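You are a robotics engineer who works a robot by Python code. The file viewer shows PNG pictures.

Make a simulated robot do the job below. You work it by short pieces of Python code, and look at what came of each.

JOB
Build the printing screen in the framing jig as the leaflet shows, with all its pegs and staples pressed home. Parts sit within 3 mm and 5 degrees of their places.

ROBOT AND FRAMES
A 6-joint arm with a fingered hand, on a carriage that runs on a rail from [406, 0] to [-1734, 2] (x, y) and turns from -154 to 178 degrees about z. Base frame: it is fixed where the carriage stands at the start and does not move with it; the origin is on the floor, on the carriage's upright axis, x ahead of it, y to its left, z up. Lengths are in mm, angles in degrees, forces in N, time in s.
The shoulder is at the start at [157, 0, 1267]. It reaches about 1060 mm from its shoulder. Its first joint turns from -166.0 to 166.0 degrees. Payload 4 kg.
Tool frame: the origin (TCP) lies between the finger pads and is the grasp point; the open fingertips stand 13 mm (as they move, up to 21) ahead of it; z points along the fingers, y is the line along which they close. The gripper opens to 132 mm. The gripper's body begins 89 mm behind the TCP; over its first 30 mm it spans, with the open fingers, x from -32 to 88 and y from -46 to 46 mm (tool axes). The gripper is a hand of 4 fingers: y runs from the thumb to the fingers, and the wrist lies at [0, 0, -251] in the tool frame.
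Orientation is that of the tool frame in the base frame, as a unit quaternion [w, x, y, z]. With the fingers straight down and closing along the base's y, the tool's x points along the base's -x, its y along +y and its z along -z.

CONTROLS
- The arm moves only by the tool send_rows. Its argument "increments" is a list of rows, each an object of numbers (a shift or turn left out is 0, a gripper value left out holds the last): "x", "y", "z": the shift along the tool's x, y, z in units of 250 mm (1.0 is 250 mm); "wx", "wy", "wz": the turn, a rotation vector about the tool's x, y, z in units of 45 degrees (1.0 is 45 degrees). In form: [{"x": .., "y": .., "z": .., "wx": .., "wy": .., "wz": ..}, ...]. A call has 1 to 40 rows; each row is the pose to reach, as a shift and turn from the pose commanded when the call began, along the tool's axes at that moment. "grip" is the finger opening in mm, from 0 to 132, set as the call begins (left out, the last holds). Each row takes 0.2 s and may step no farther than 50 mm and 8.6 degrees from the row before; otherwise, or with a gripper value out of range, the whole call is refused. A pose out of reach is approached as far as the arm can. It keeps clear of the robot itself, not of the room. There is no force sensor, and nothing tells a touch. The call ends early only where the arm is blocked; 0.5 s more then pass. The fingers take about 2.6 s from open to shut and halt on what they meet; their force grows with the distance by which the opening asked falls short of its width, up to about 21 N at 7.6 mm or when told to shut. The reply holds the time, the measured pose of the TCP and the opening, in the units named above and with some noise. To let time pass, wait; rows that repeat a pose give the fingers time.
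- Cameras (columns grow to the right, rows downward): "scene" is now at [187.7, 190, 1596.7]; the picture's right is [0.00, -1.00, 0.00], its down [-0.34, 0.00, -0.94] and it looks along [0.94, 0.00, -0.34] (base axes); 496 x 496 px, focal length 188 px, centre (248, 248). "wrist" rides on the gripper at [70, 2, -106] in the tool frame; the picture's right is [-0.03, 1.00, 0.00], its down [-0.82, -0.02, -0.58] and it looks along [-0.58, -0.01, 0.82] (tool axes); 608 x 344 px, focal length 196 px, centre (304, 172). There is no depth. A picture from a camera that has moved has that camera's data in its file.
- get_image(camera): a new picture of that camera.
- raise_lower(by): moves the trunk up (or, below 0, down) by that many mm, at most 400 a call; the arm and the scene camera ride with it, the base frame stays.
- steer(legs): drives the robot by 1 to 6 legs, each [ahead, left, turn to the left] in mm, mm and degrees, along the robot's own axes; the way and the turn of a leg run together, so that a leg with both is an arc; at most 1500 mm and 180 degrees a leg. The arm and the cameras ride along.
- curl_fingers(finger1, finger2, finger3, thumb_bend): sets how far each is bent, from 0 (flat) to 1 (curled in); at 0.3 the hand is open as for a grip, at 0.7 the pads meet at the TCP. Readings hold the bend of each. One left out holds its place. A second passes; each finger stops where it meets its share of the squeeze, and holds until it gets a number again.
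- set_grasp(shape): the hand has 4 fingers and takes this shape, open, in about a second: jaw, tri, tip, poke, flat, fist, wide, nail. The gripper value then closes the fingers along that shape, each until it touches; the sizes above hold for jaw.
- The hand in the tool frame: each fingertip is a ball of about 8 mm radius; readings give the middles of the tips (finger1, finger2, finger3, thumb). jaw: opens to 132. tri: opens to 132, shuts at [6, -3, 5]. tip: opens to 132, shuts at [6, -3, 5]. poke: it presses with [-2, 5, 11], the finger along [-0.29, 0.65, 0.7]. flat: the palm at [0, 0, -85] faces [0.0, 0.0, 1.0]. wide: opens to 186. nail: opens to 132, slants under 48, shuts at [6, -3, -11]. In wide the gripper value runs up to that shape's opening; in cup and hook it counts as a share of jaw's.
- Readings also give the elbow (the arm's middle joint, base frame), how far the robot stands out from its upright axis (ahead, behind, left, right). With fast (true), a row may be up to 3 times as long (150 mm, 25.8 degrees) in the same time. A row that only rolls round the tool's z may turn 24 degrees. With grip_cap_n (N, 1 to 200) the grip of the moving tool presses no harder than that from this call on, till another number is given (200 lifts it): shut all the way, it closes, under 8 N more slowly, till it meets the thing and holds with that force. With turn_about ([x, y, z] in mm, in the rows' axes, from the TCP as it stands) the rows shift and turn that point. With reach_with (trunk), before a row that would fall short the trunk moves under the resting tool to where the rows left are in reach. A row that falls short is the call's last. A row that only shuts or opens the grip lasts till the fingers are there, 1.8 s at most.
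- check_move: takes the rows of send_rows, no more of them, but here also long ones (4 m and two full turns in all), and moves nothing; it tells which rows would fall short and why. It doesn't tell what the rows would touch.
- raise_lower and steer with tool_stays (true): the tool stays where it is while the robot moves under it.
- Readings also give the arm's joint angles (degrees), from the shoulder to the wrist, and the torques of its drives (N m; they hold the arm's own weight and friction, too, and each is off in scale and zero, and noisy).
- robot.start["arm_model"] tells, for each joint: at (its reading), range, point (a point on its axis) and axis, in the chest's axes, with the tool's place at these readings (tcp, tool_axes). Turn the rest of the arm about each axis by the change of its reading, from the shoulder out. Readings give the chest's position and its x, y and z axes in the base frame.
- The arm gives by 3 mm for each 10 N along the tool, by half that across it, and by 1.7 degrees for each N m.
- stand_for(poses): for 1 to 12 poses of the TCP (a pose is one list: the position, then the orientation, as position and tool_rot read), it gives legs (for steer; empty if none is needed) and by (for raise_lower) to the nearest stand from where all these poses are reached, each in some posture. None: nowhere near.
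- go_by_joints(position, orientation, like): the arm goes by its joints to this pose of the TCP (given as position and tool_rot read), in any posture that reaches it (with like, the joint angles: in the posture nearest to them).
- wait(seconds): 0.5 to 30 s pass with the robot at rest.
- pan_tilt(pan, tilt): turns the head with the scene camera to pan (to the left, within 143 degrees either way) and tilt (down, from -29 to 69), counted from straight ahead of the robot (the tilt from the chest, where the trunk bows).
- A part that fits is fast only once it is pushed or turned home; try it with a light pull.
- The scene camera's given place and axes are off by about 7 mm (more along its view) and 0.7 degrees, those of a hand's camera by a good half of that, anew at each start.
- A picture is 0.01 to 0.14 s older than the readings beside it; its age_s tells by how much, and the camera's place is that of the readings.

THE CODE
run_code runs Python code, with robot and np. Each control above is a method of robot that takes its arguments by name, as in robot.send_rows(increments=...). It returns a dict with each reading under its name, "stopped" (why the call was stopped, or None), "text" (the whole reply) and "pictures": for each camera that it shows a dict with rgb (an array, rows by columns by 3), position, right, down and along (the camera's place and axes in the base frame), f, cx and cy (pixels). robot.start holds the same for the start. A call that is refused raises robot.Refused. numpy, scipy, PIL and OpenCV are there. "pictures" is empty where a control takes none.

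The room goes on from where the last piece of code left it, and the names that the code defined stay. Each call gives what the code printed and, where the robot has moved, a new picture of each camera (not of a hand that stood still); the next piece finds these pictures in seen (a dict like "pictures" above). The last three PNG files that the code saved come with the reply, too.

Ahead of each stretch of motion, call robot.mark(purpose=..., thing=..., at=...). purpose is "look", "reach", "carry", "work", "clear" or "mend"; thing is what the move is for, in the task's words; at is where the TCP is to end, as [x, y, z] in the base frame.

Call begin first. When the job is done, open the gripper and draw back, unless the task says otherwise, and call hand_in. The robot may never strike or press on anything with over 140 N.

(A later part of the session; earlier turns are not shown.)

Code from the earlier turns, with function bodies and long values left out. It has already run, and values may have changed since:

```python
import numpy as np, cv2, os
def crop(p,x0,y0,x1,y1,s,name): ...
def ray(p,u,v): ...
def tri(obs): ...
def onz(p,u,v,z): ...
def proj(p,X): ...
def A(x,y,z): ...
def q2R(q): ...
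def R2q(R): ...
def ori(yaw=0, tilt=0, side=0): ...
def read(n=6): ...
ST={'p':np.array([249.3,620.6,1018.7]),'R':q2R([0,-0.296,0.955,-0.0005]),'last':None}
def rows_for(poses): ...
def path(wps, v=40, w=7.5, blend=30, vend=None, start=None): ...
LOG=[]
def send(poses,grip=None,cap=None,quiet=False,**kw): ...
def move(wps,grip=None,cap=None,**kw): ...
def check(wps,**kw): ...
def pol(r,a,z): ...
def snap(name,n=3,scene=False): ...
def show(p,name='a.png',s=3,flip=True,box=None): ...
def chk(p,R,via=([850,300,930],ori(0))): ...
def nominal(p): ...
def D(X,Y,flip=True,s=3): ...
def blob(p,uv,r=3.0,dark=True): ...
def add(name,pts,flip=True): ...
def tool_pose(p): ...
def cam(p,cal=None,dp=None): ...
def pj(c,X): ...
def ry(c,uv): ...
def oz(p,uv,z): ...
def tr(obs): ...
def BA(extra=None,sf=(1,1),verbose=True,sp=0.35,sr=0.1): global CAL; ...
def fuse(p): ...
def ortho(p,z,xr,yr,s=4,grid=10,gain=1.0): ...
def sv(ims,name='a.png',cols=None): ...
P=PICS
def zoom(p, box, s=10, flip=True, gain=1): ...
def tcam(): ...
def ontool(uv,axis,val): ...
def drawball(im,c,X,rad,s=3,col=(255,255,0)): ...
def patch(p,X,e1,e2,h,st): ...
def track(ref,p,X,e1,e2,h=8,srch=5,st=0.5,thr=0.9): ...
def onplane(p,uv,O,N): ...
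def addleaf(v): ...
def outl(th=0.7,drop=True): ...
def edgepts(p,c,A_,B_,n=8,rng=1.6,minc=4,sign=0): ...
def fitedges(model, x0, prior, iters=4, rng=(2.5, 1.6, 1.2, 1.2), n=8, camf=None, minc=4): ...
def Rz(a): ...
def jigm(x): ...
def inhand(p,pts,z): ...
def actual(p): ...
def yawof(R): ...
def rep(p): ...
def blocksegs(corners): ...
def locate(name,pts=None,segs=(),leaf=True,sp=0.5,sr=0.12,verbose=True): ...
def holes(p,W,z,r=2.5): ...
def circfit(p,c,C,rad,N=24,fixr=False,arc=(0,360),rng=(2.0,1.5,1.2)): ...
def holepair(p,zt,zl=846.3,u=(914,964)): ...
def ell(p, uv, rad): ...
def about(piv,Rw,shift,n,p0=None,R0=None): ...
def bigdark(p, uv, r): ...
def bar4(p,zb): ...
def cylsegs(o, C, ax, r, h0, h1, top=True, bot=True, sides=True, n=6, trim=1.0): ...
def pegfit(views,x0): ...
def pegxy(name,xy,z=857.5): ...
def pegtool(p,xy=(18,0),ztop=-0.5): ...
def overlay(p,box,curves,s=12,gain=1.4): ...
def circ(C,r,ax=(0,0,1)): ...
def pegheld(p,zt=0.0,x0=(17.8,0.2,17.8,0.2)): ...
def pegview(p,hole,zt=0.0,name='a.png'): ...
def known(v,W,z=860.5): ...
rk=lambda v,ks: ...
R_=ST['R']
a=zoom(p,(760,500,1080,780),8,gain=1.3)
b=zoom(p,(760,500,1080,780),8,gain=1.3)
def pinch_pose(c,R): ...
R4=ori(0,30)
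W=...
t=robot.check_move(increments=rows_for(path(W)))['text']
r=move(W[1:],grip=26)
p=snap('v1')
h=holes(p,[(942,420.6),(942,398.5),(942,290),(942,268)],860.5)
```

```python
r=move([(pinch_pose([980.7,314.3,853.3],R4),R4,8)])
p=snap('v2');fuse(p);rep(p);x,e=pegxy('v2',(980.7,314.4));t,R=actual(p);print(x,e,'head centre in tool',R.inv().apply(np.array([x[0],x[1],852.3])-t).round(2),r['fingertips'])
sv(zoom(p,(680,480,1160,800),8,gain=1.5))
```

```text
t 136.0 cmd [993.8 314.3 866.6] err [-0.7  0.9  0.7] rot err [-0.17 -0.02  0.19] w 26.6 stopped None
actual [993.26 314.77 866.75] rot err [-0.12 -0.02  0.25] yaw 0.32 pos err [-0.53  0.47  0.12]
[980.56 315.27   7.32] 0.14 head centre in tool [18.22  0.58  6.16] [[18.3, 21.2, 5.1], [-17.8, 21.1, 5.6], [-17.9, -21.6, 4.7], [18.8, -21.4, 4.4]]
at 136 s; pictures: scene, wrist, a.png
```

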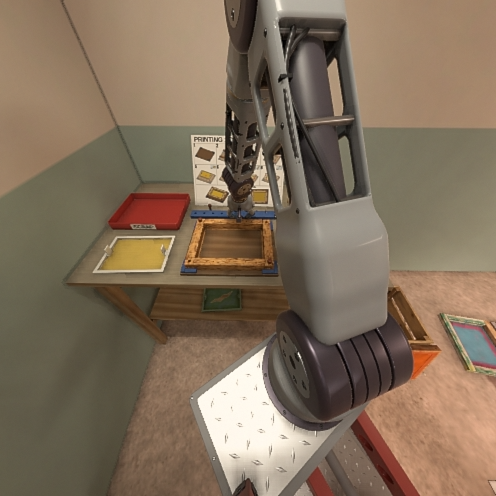

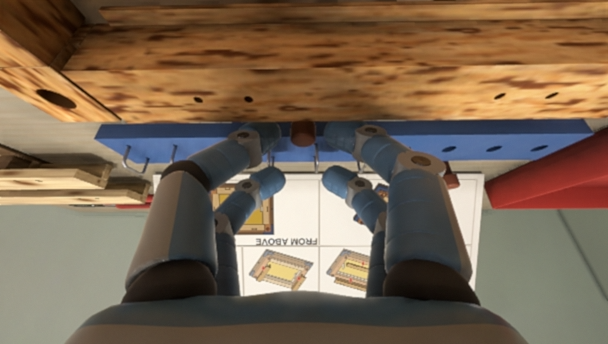

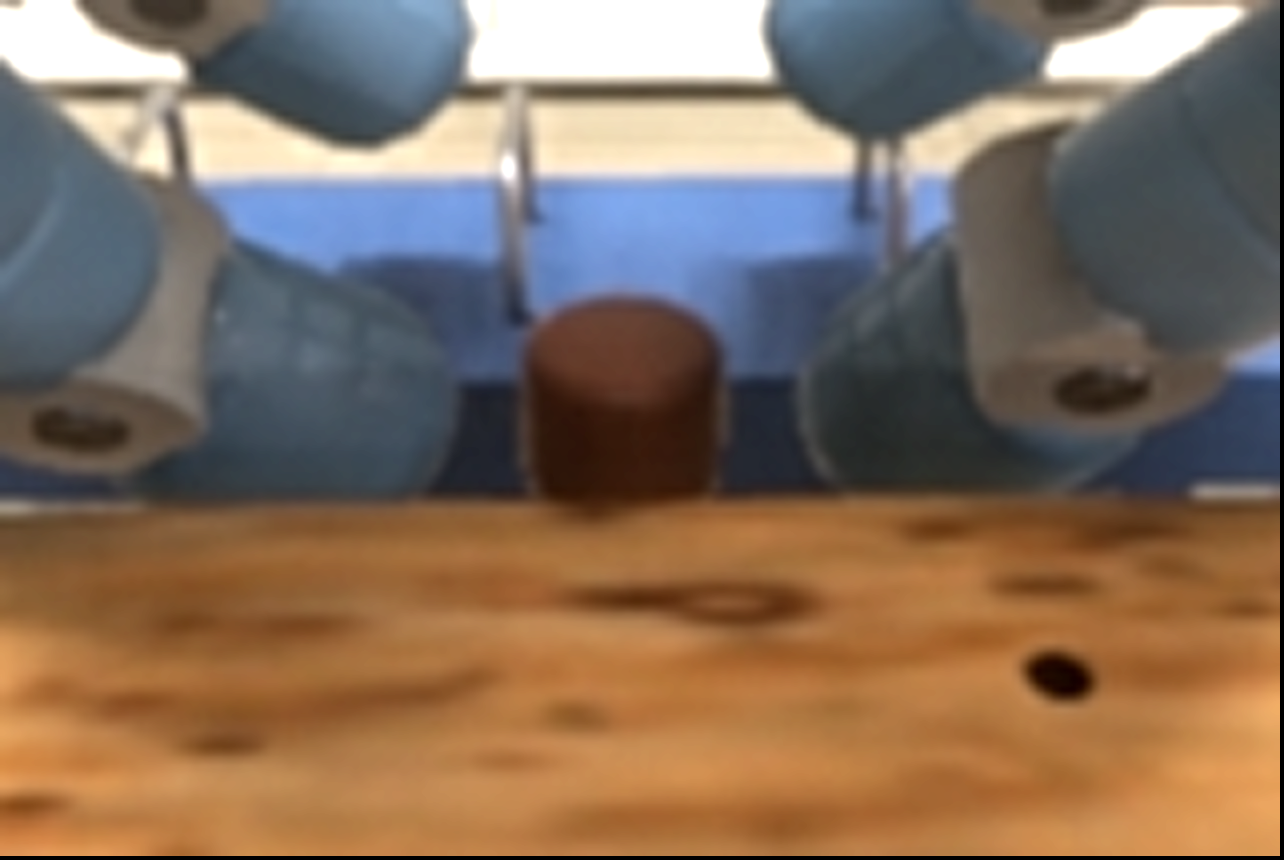

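```python
HD0=R.inv().apply(np.array([x[0],x[1],852.1])-t);AX0=R.inv().apply([0,0,1.])
def pegheld2(p,Hd0,ax0):
    P['_']=p;o=tcam()[0];ey=np.array([0,1.,0]);ex=np.cross(ey,-ax0)
    def geo(x):
        Hd=Hd0+ex*x[0]+ey*x[1];Tp=Hd0-31.8*ax0+ex*x[2]+ey*x[3];ax=Hd-Tp;ax/=np.linalg.norm(ax);return Hd,Tp,ax
    def m(x):
        Hd,Tp,ax=geo(x);out=cylsegs(o,Hd,ax,7.6,-5.4,5.4,sides=False,bot=False)
        out+=cylsegs(o,Tp,ax,4.0,0,15,top=False,bot=False)*2
        d=o-Tp;d-=ax*(d@ax);d/=np.linalg.norm(d);e=np.cross(ax,d);pt=lambda a:Tp+3.8*(np.cos(a)*d+np.sin(a)*e)
        out+=[(pt(a-.1),pt(a+.1)) for a in (-.9,-.45,0,.45,.9)]
        return [('_',a,b) for a,b in out]
    x,e=fitedges(m,[0,0,0,0],[2,2,3,3],iters=5,rng=(3,2,1.5,1.0),n=2,camf=lambda v:tcam(),minc=2)
    return geo(x)
def pegview2(p,hole,box=(790,560,1050,860),name='a.png'):
    Hd,Tp,ax=pegheld2(p,HD0,AX0);t,R=actual(p)
    print('head world',(t+R.apply(Hd)).round(2),'tip world',(t+R.apply(Tp)).round(2))
    im=overlay(p,box,[(tcam(),circ(Hd+5.4*ax,7.6,ax),(0,255,0)),(tcam(),circ(Tp,3.8,ax),(0,255,0)),(cam(p),circ([hole[0],hole[1],860.5],5.5),(0,255,255))],s=10)
    sv([im,zoom(p,box,10,gain=1.4)],name)
r=send([(ST['p'],ST['R'])],grip=0,cap=14);print(r['fingertips'])
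R5=ori(-45,30)
robot.mark(purpose="carry",thing="peg 3",at=list(pinch_pose([942,209,868],R5).round()))
W=[(pinch_pose([980.7,314.3,875],R4),R4,10),(pinch_pose([978,305,908],R4),ori(-4,30),25),(pinch_pose([943,212,910],R5),R5),(pinch_pose([942.3,209,899],R5),R5,6)]
t=robot.check_move(increments=rows_for(path(W)))['text'];print(t);assert 'every row' in t
r=move(W);print(r['fingertips'],r['joint angles'])
p=snap('v3');fuse(p);rep(p);show(p,'b.png',s=2)
h=holes(p,[(942.5,290.5),(942.5,268.5)],860.5);print(h.round(2))
pegview2(p,(h[1,0]-1.25,h[1,1]-60.8))
```

```text
t 137.3 cmd [993.8 314.3 866.6] err [-0.8  0.9  0.8] rot err [-0.06 -0.02  0.22] w 6.4 stopped None
[[17.9, 17.9, 4.6], [-17.9, 5.9, 6.0], [-18.2, -8.5, 5.1], [18.6, -12.6, 6.4]]
every row is in reach
fingertips at the last pose, as now bent (base frame): [[954.0, 221.0, 899.0], [968.0, 190.0, 916.0], [958.0, 180.0, 917.0], [932.0, 199.0, 897.0]]
t 140.3 cmd [951.6 199.7 912.3] err [-1.  -0.4 -0.8] rot err [ 0.11  0.07 -0.27] w 6.1 stopped None
[[18.2, 16.2, 4.3], [-18.0, 4.1, 4.2], [-17.9, -6.1, 4.3], [18.8, -9.6, 5.1]] [18.7, 28.7, 0.0, 120.5, -61.8, 29.6, 25.5]
actual [950.89 200.13 911.84] rot err [ 0.12 -0.03 -0.16] yaw -45.22 pos err [-0.67  0.38 -0.49]
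numpy/_core/fromnumeric.py:3860: RuntimeWarning: Mean of empty slice.
  return _methods._mean(a, axis=axis, dtype=dtype,
numpy/_core/_methods.py:144: RuntimeWarning: invalid value encountered in scalar divide
  ret = ret.dtype.type(ret / rcount)
Traceback (most recent call last):
  File "code77", line 27, in <module>
    h=holes(p,[(942.5,290.5),(942.5,268.5)],860.5);print(h.round(2))
  File "code30", line 6, in holes
    out.append(oz(p,blob(p,uv,max(2.2,r*196/L+0.8)),z))
                    ~~~~^^^^^^^^^^^^^^^^^^^^^^^^^^^
  File "code14", line 16, in blob
    x0,y0=max(int(u-r-2),0),max(int(v-r-2),0);w=g[y0:int(v+r+3),x0:int(u+r+3)]
              ~~~^^^^^^^
ValueError: cannot convert float NaN to integer
at 140 s; pictures: scene, wrist, b.png
```

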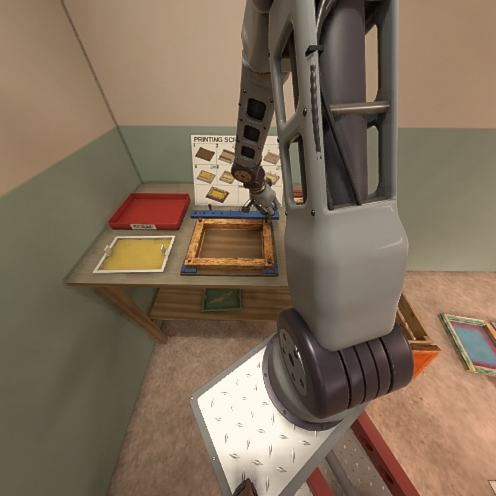

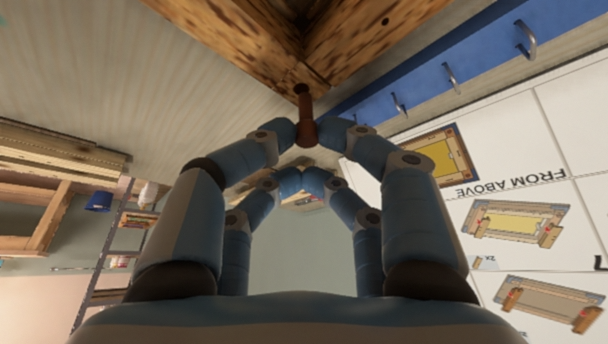

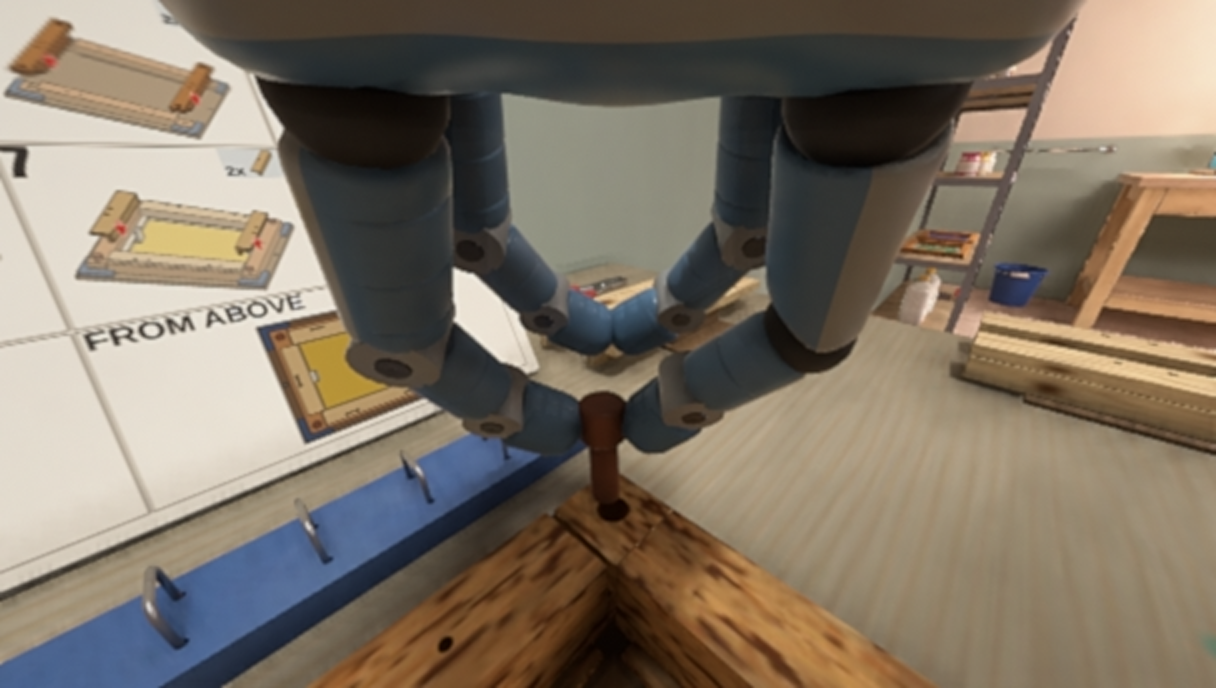

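```python
h=holes(p,[(942.5,268.5)],860.5);print(h.round(2))
cf=circfit(p,cam(p),oz(p,D(921,764),860.5),5.5,fixr=True);print(cf)
HD0=HD0+[0,2.5,0]
pegview2(p,cf[0][:2])
```

```text
[[942.61 270.18 860.5 ]]
(array([941.17, 209.63,   5.5 ]), 19, 0.08)
head world [944.99 210.23 897.21] tip world [943.34 209.76 865.41]
at 140 s; pictures: a.png
```

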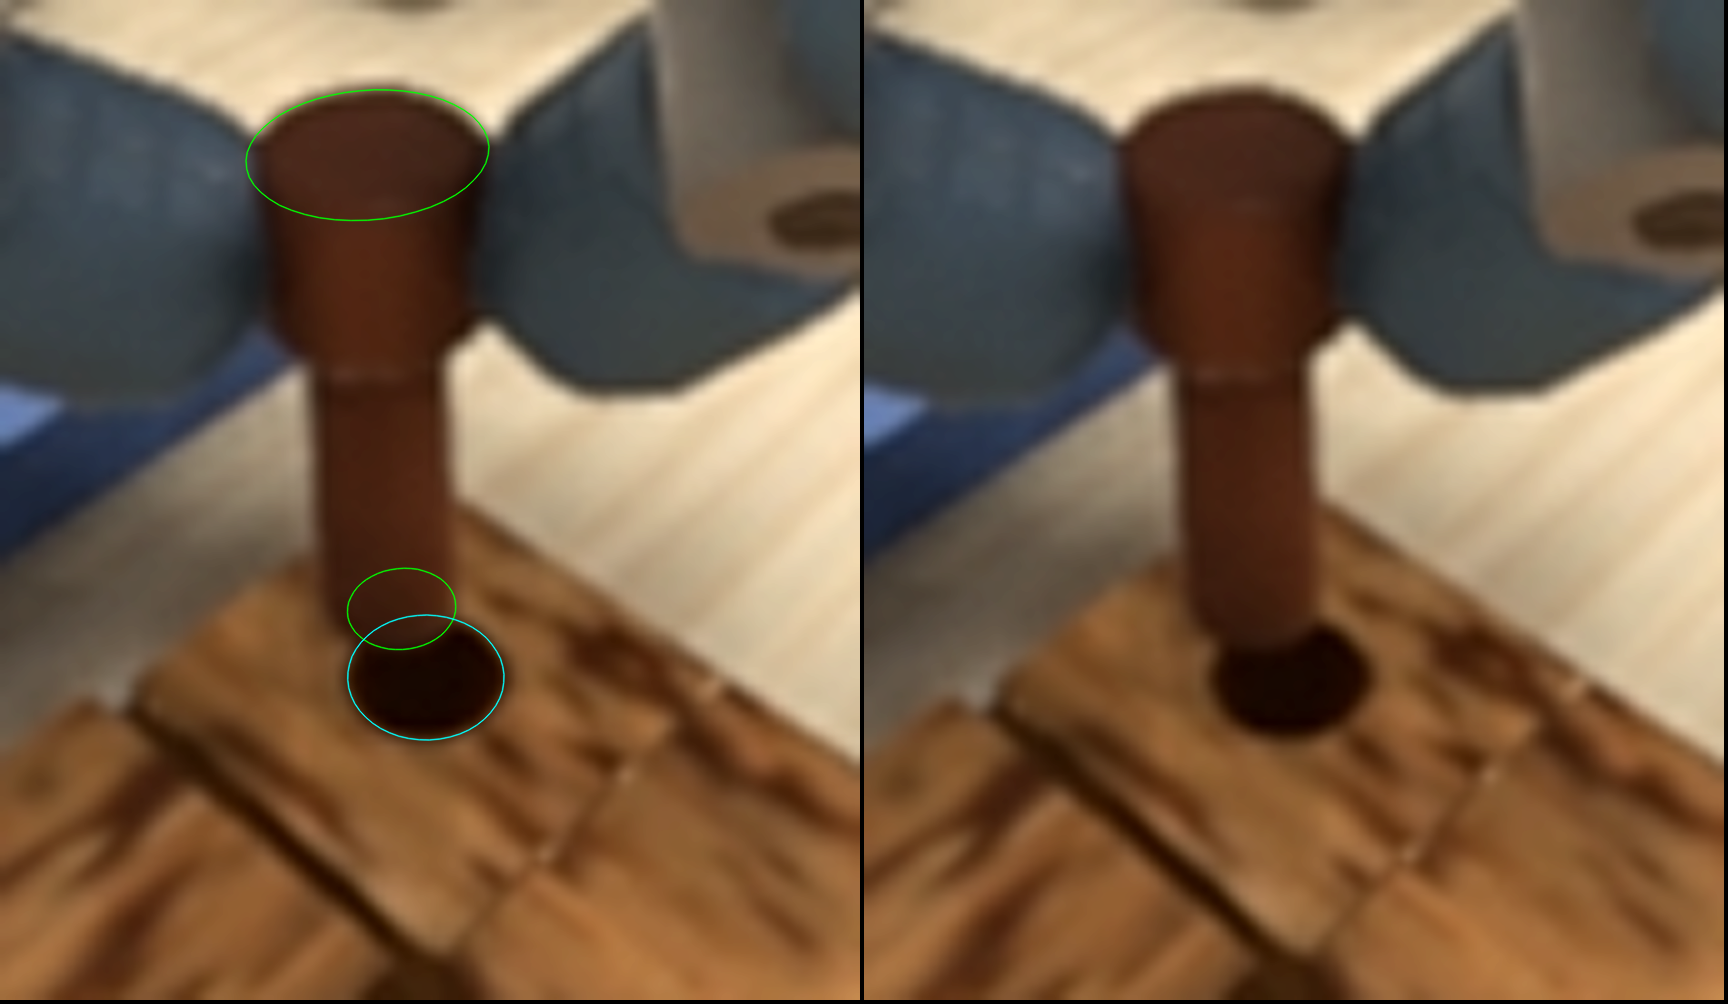

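```python
pv=ST['p'].copy()
r=move([(pv+[-2.5,-0.5,-2.5],None,3)])
p=snap('v4');fuse(p);rep(p)
h=holes(p,[(942.5,269.5)],860.5);print(h.round(2))
pegview2(p,h[0,:2]+[-1.44,-60.55])
```

```text
t 141.2 cmd [949.1 199.2 909.8] err [-0.9 -0.4 -0.2] rot err [ 0.07 -0.15 -0.01] w 6.1 stopped None
actual [948.51 199.38 909.5 ] rot err [ 0.1  -0.11  0.05] yaw -45.04 pos err [-0.54  0.14 -0.33]
[[942.96 269.46 860.5 ]]
head world [943.21 209.12 894.85] tip world [938.48 212.29 863.05]
at 141 s; pictures: scene, wrist, a.png
```

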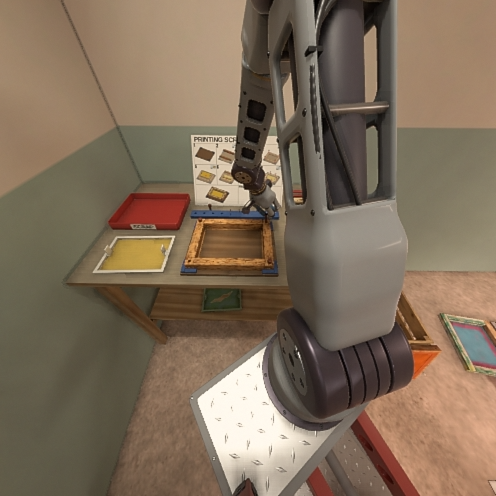

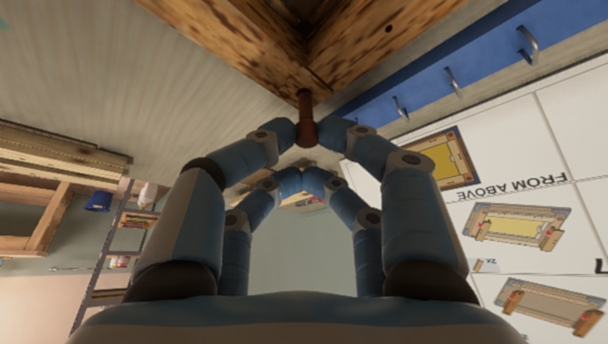

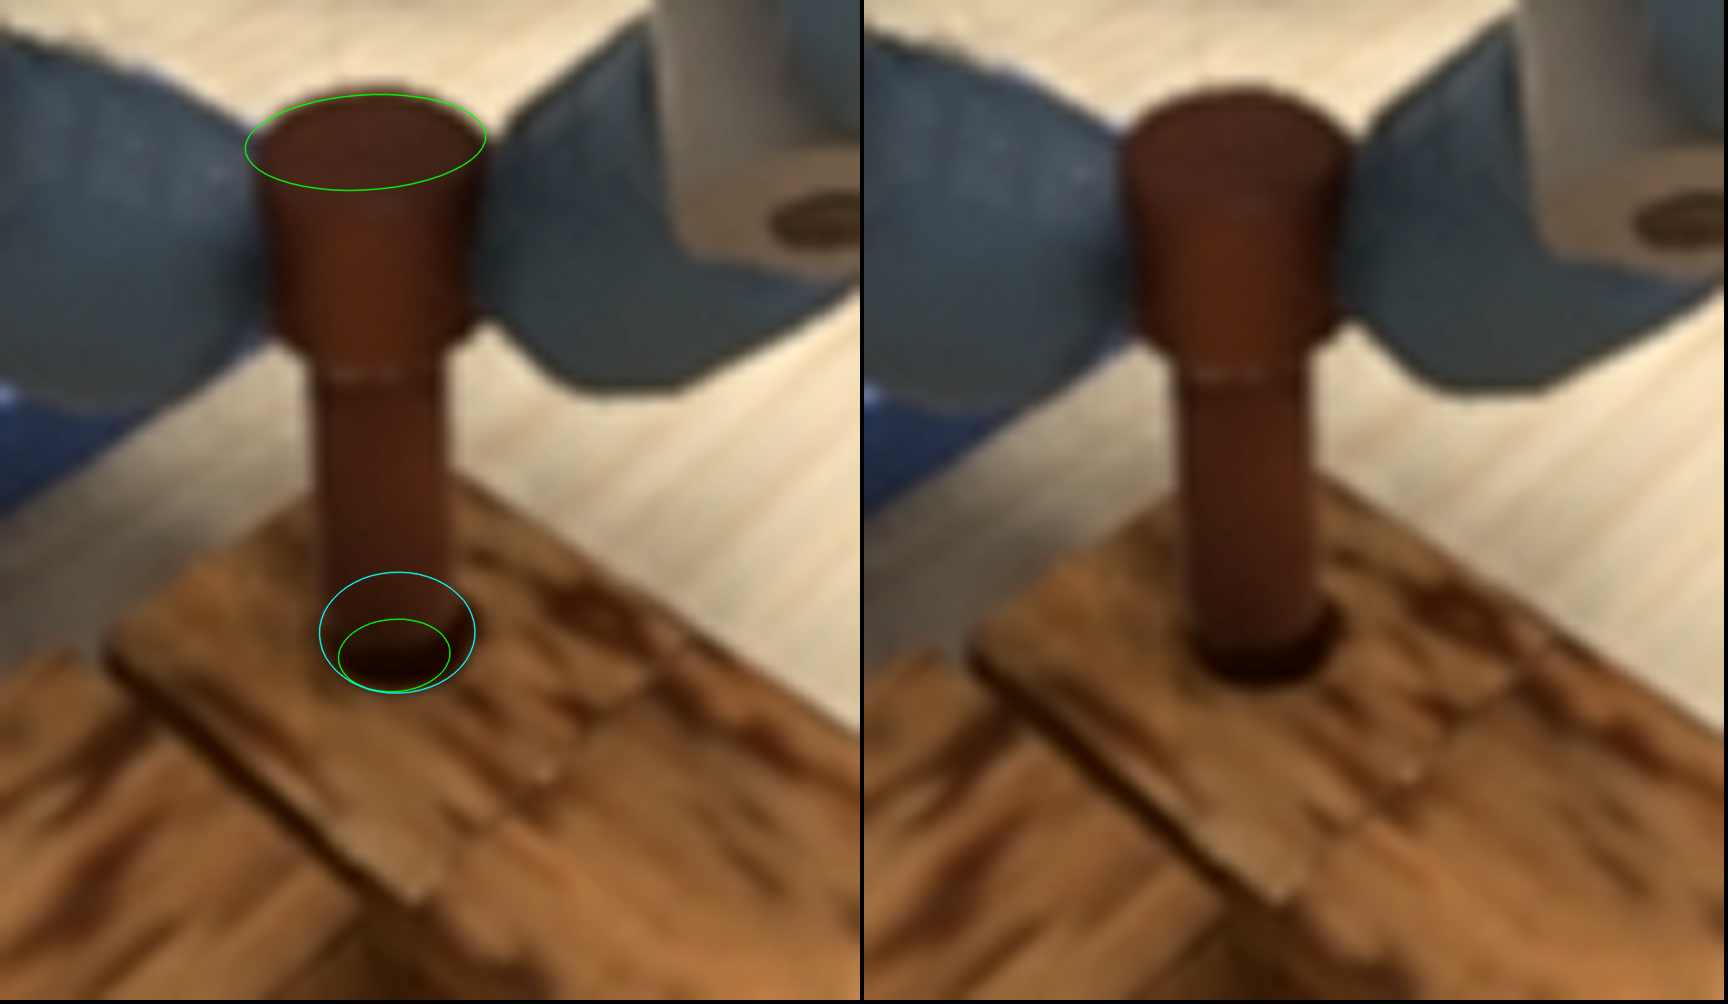

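```python
robot.mark(purpose="work",thing="peg 3",at=[950,200,888])
pv=ST['p'].copy()
r=move([(pv+[0,-0.3,-7],None,3.5),(pv+[0.9,0.9,-14],None,3.5),(pv+[0.8,1.0,-24],None,3.5)]);print(r['joint torques'],LOG[-2][5],r['fingertips'])
p=snap('v5');fuse(p);rep(p)
h=holes(p,[(942.5,269.5)],860.5);print(h.round(2))
pegview2(p,h[0,:2]+[-1.44,-60.55])
```

```text
t 143.3 cmd [949.9 200.2 885.8] err [-0.6 -0.7  3.7] rot err [ 0.22 -0.09  0.  ] w 6.1 stopped None
[-1.87, -22.13, 0.65, -4.17, -0.03, -0.52, 0.11] [-2.02, -28.59, 0.48, -8.11, -0.46, 0.32, 0.17] [[18.0, 15.4, 4.2], [-18.0, 4.1, 4.2], [-17.9, -6.1, 4.3], [17.8, -9.3, 5.1]]
actual [949.31 199.72 889.04] rot err [ 0.19 -0.09  0.11] yaw -45.0 pos err [-0.55 -0.52  3.21]
[[943.1  269.07 860.5 ]]
head world [945.98 207.54 874.41] tip world [942.11 208.84 842.61]
at 143 s; pictures: scene, wrist, a.png
```

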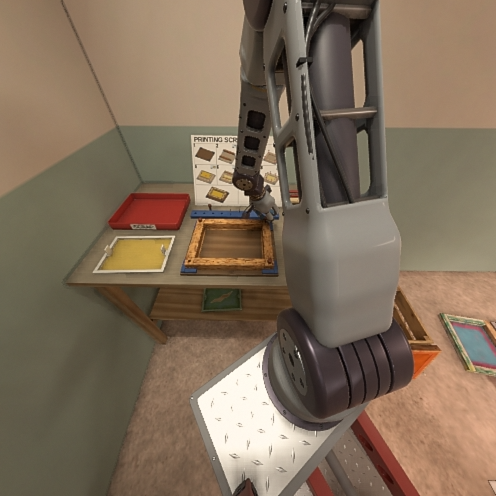

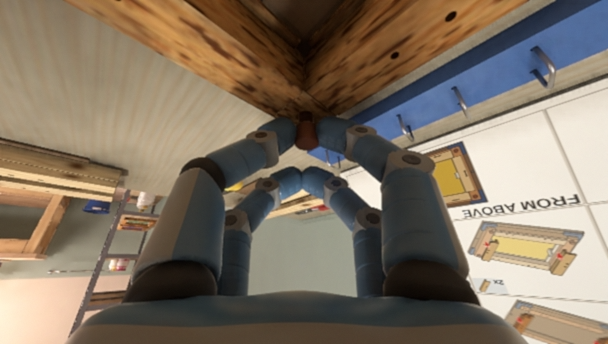

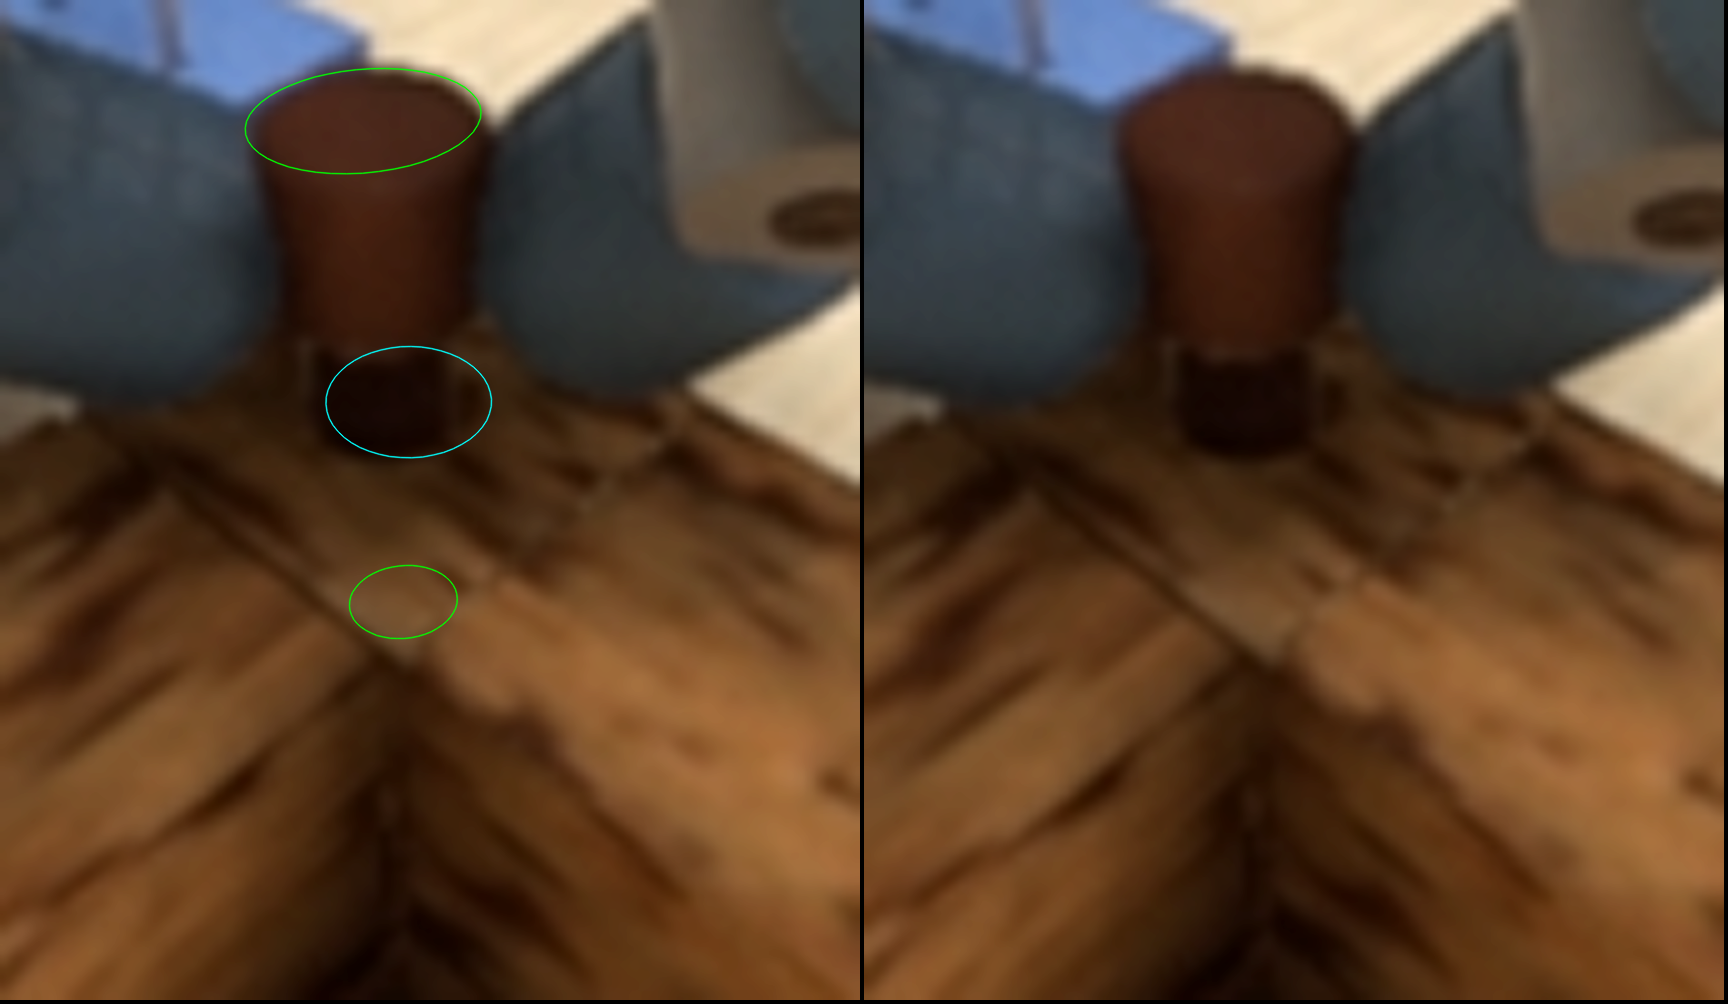

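```python
pv=ST['p'].copy();R_=ST['R']
send([(pv+[0,0,2],R_),(pv+[0,0,3.5],R_)],grip=25)
R_=ori(-15)
move([(pv+[0,0,26],None,10),(pinch_pose([942.3,209.7,899],R_),R_)])
p=snap('v6');fuse(p);rep(p);a=zoom(p,(760,500,1080,780),8,gain=1.3)
for z in (880,882): print(z,pegxy('v6',(942.3,209.7),z))
x,_=pegxy('v6',(942.3,209.7),881);t,R=actual(p);d=x[:2]-(t+R.apply([18,0,5]))[:2];print(d)
assert np.linalg.norm(d)<3
r=send([(ST['p']+[d[0],d[1],0],R_)],grip=0,cap=200);print(r['fingertips'])
pv=ST['p'].copy();pv[2]=875
r=move([(pv,R_,4)]);print(r['position'],r['joint torques'])
p=snap('v7');fuse(p);b=zoom(p,(760,500,1080,780),8,gain=1.3)
sv([a,b])
```

```text
t 144.1 cmd [949.9 200.2 889.3] err [-0.8 -0.6  0.6] rot err [ 0.19  0.04 -0.14] w 11.0 stopped None
t 146.7 cmd [959.7 205.  904. ] err [-1.  -1.8 -0.3] rot err [ 0.    0.   -0.29] w 25.6 stopped None
actual [959.38 204.06 903.67] rot err [ 0.05 -0.03 -0.25] yaw -15.25 pos err [-0.3  -0.98 -0.33]
880 (array([942.93, 209.87,   7.81]), np.float64(0.06))
882 (array([942.16, 210.09,   7.69]), np.float64(0.06))
[0.53083429 1.17428243]
t 147.4 cmd [960.2 206.2 904. ] err [-0.8 -0.6 -0.4] rot err [ 0.   0.  -0.4] w 11.1 stopped None
[[17.9, 14.2, 4.6], [-17.8, 13.8, 5.3], [-18.3, -13.8, 5.3], [17.4, -13.9, 5.3]]
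t 149.6 cmd [960.2 206.2 875. ] err [-1.3 -0.4 12.6] rot err [ 0.19  0.55 -0.29] w 0.1 stopped None
[958.9, 205.8, 887.6] [-1.53, -11.84, 0.34, -1.91, -0.23, -1.16, 0.17]
at 150 s; pictures: scene, wrist, a.png
```

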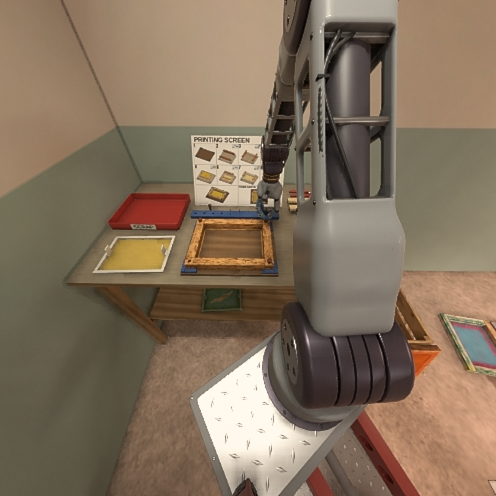

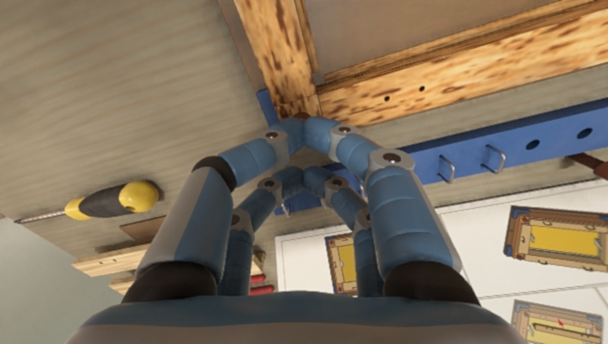

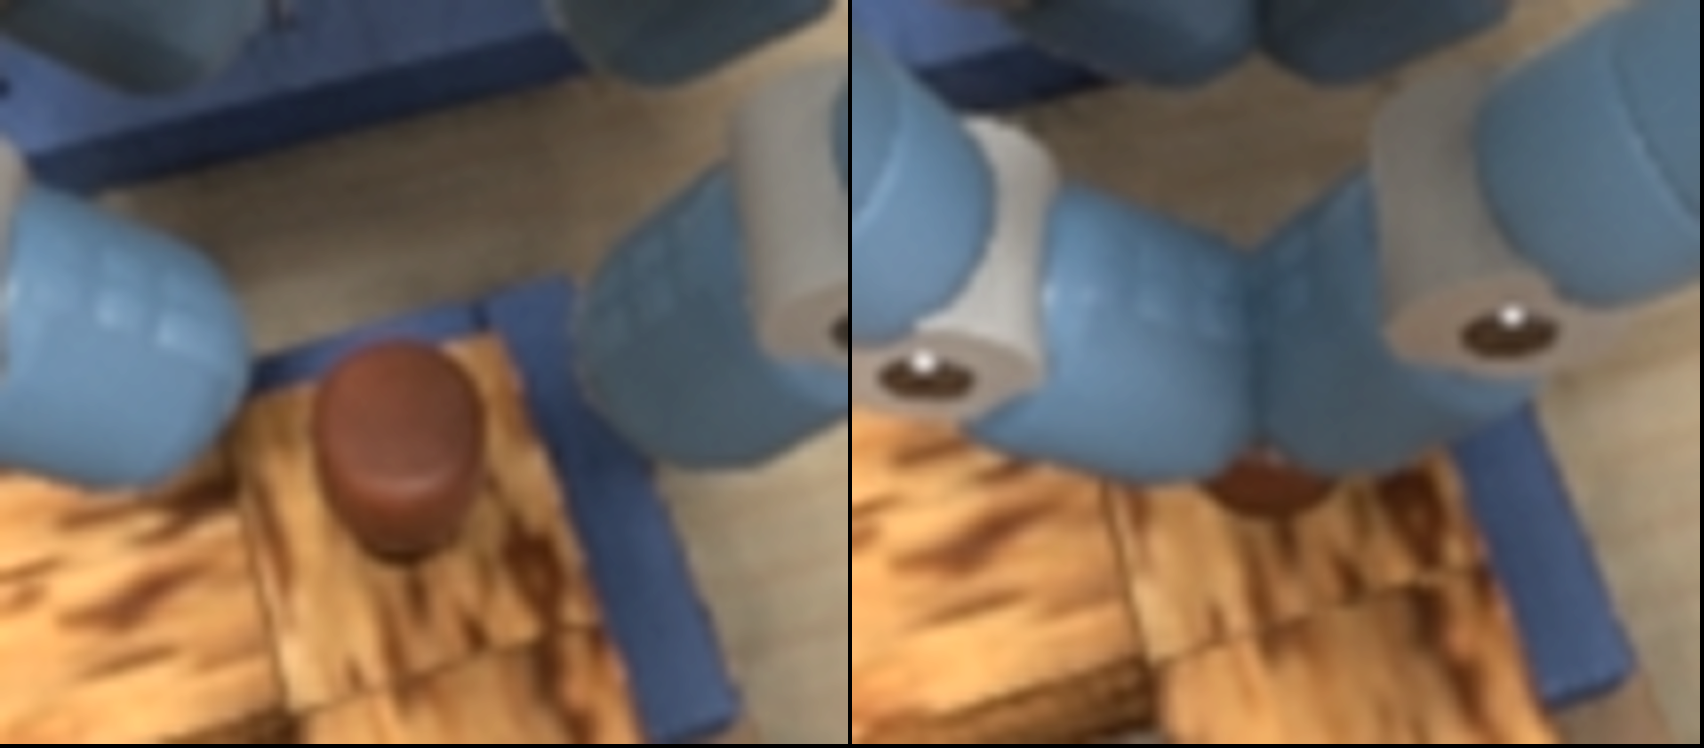

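```python
pv=ST['p'].copy();pv[2]=869.5
r=move([(pv,R_,3)]);print(r['position'],r['joint torques'],r['fingertips'])
p=snap('v8');fuse(p);rep(p);c=zoom(p,(760,500,1080,780),8,gain=1.3);sv([b,c],'b.png')
robot.mark(purpose="reach",thing="peg 4",at=[1085,462,857])
pv[2]=888;move([(pv,R_,10)])
R_=ori(0)
r=move([(pv+[3,4,20],None,20),([1078,450,905],R_),([1085,462.4,884],R_,10)],grip=26)
p=snap('w1');fuse(p);rep(p);show(p,'a.png');print(pegxy('w1',(1067,462.4)))
```

```text
t 150.4 cmd [960.2 206.2 869.5] err [-0.4 -0.3 16.6] rot err [ 0.32  0.65 -0.29] w 0.1 stopped None
[959.8, 205.9, 886.1] [-1.75, -3.66, 0.58, 2.17, -0.13, -1.88, 0.19] [[17.8, 6.4, 4.1], [-17.7, 4.7, 5.8], [-17.5, -5.3, 3.6], [18.3, -2.9, 4.3]]
actual [959.91 205.8  886.32] rot err [ 0.36  0.68 -0.24] yaw -15.24 pos err [-0.31 -0.42 16.82]
t 151.6 cmd [960.2 206.2 888. ] err [-0.5  0.2  0.8] rot err [ 0.13  0.1  -0.4 ] w 0.1 stopped None
t 154.3 cmd [1085.   462.4  884. ] err [-1.  -1.4 -0.8] rot err [-0.11 -0.11  0.  ] w 25.5 stopped None
actual [1084.33  461.2   883.42] rot err [-0.11 -0.15  0.04] yaw 0.04 pos err [-0.67 -1.2  -0.58]
(array([1066.31,  462.28,    7.58]), np.float64(0.08))
at 154 s; pictures: scene, wrist, b.png, a.png
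```

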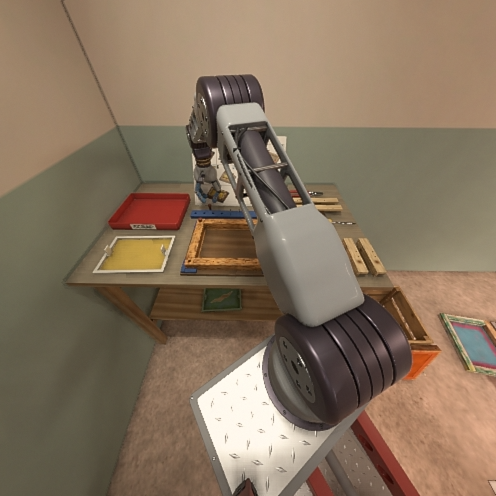

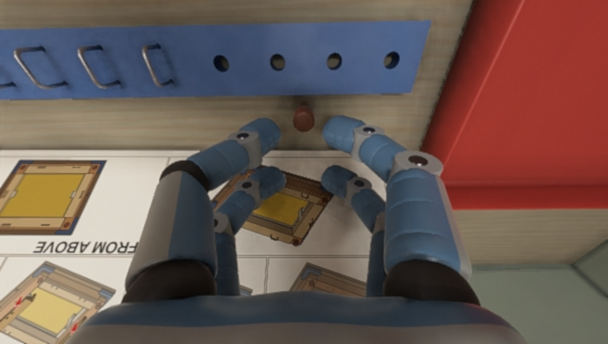

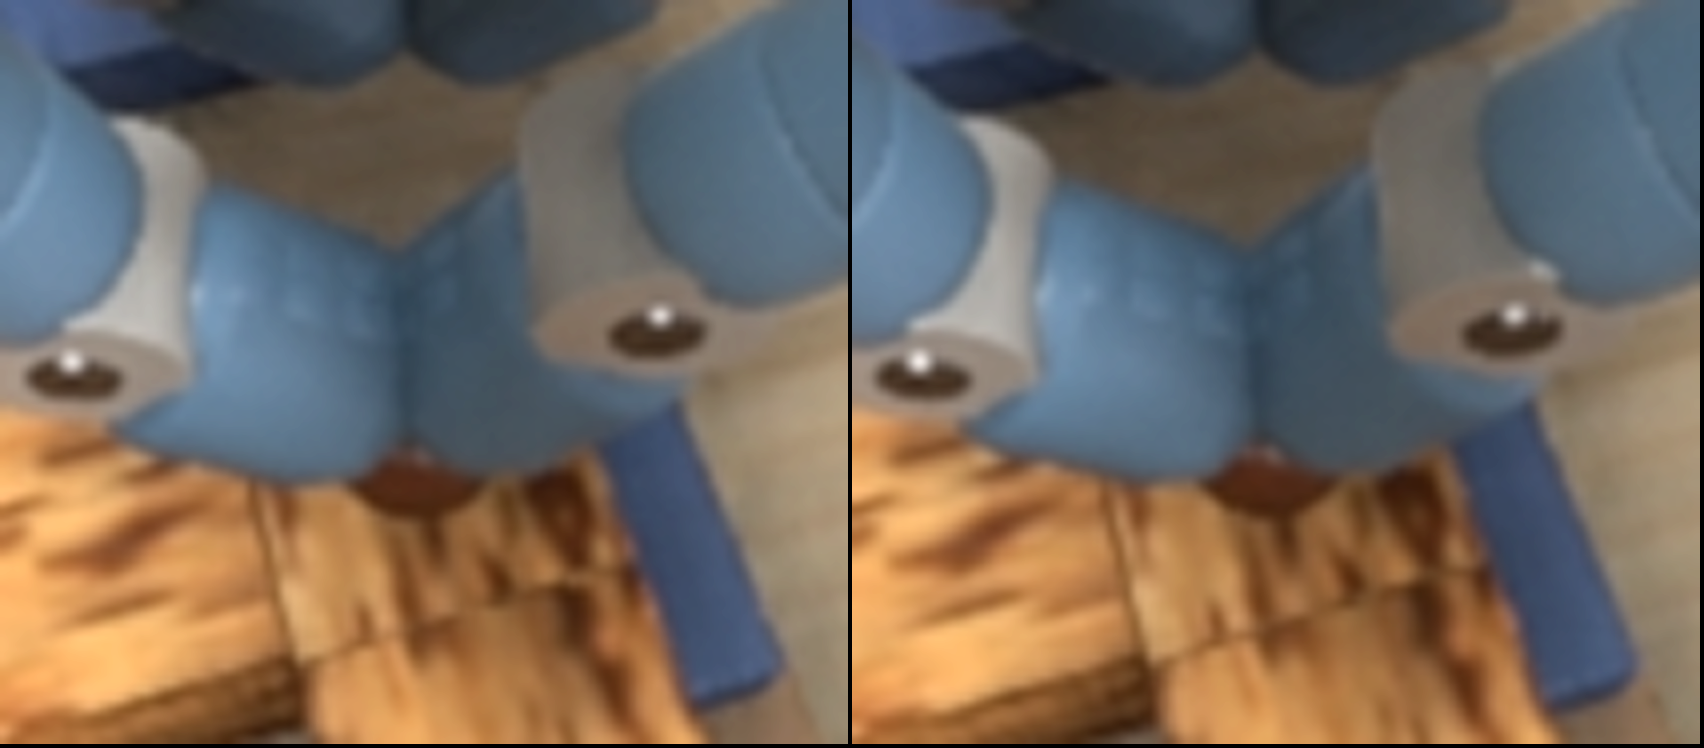

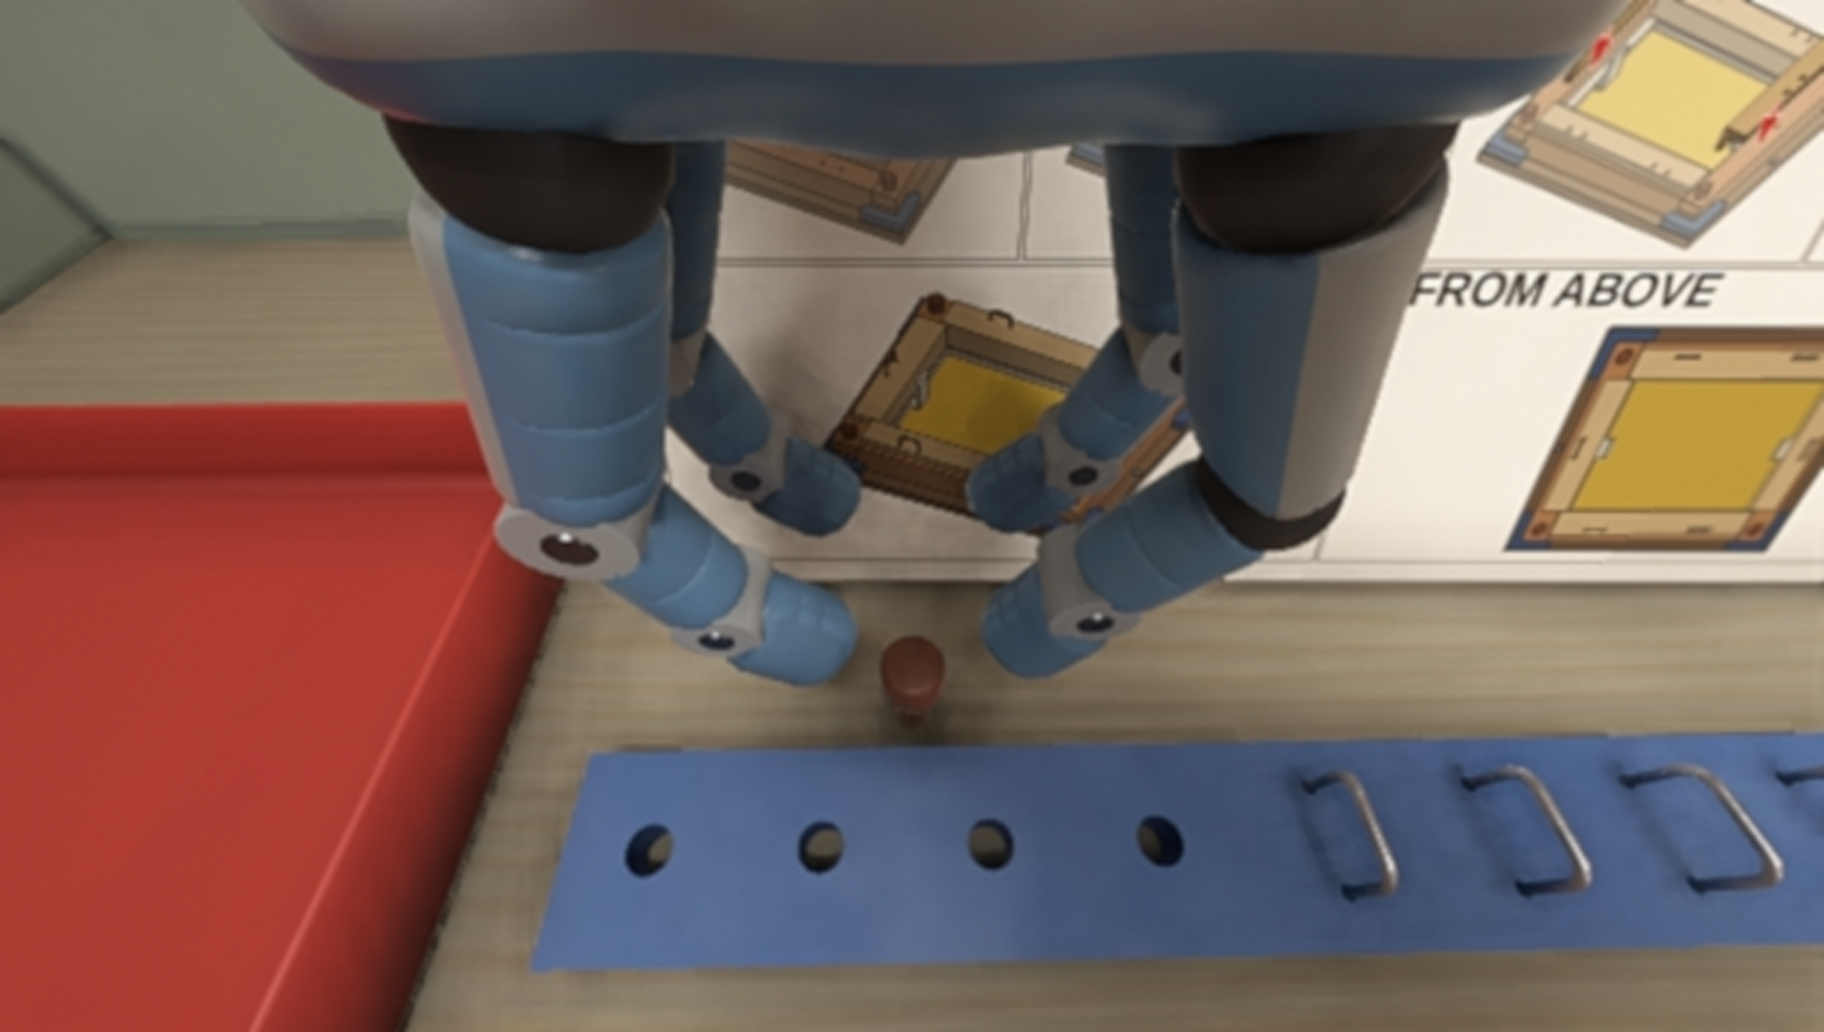

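```python
r=move([([1085,463.2,858],None,8)])
p=snap('w2');fuse(p);rep(p);x,e=pegtool(p,ztop=actual(p)[0][2]-857.5);print(x,e);zt=actual(p)[0][2]-857.5
assert abs(x[0]-18)<1.6 and abs(x[1])<2
r=send([(ST['p'],ST['R'])],grip=0,cap=14);print(r['fingertips'])
robot.mark(purpose="carry",thing="peg 4",at=[749,479,878])
r=move([([1085,463.2,878],None,10),([1075,464,920],None,25),([758,478,920],None),([749.5,478.5,904],None,8)]);print(r['fingertips'])
p=snap('w3');fuse(p);rep(p)
h=holes(p,[(731.3,421),(731.3,399)],860.5);print(h.round(2))
pegview(p,(h[0,0],h[0,1]+59.2),zt);show(p,'b.png',s=2)
```

```text
t 155.7 cmd [1085.   463.2  858. ] err [-0.6 -0.5  0. ] rot err [-0.11 -0.23  0.  ] w 25.5 stopped None
actual [1083.91  462.85  858.2 ] rot err [-0.06 -0.2   0.  ] yaw 0.0 pos err [-1.09 -0.35  0.2 ]
[18.43 -0.05  7.79] 0.12
t 156.8 cmd [1085.   463.2  858. ] err [-0.6 -0.5 -0.2] rot err [-0.11 -0.23  0.  ] w 7.9 stopped None
[[17.4, 15.1, 4.8], [-17.6, 6.5, 7.0], [-18.0, -8.7, 5.1], [18.1, -15.6, 6.3]]
t 160.5 cmd [749.5 478.5 904. ] err [-1.9 -0.6 -0.5] rot err [ 0.    0.   -0.11] w 7.0 stopped None
[[18.6, 13.4, 4.4], [-17.9, 4.3, 5.4], [-17.5, -6.4, 4.7], [17.9, -12.6, 5.1]]
actual [747.89 478.08 903.84] rot err [-0.08  0.01 -0.08] yaw -0.08 pos err [-1.61 -0.42 -0.16]
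[[730.12 419.82 860.5 ]
 [730.06 397.77 860.5 ]]
head [17.38  0.31  6.1 ] tip [19.69  0.22 37.9 ] tip world [728.19 478.28 865.94]
at 161 s; pictures: scene, wrist, a.png, b.png
```

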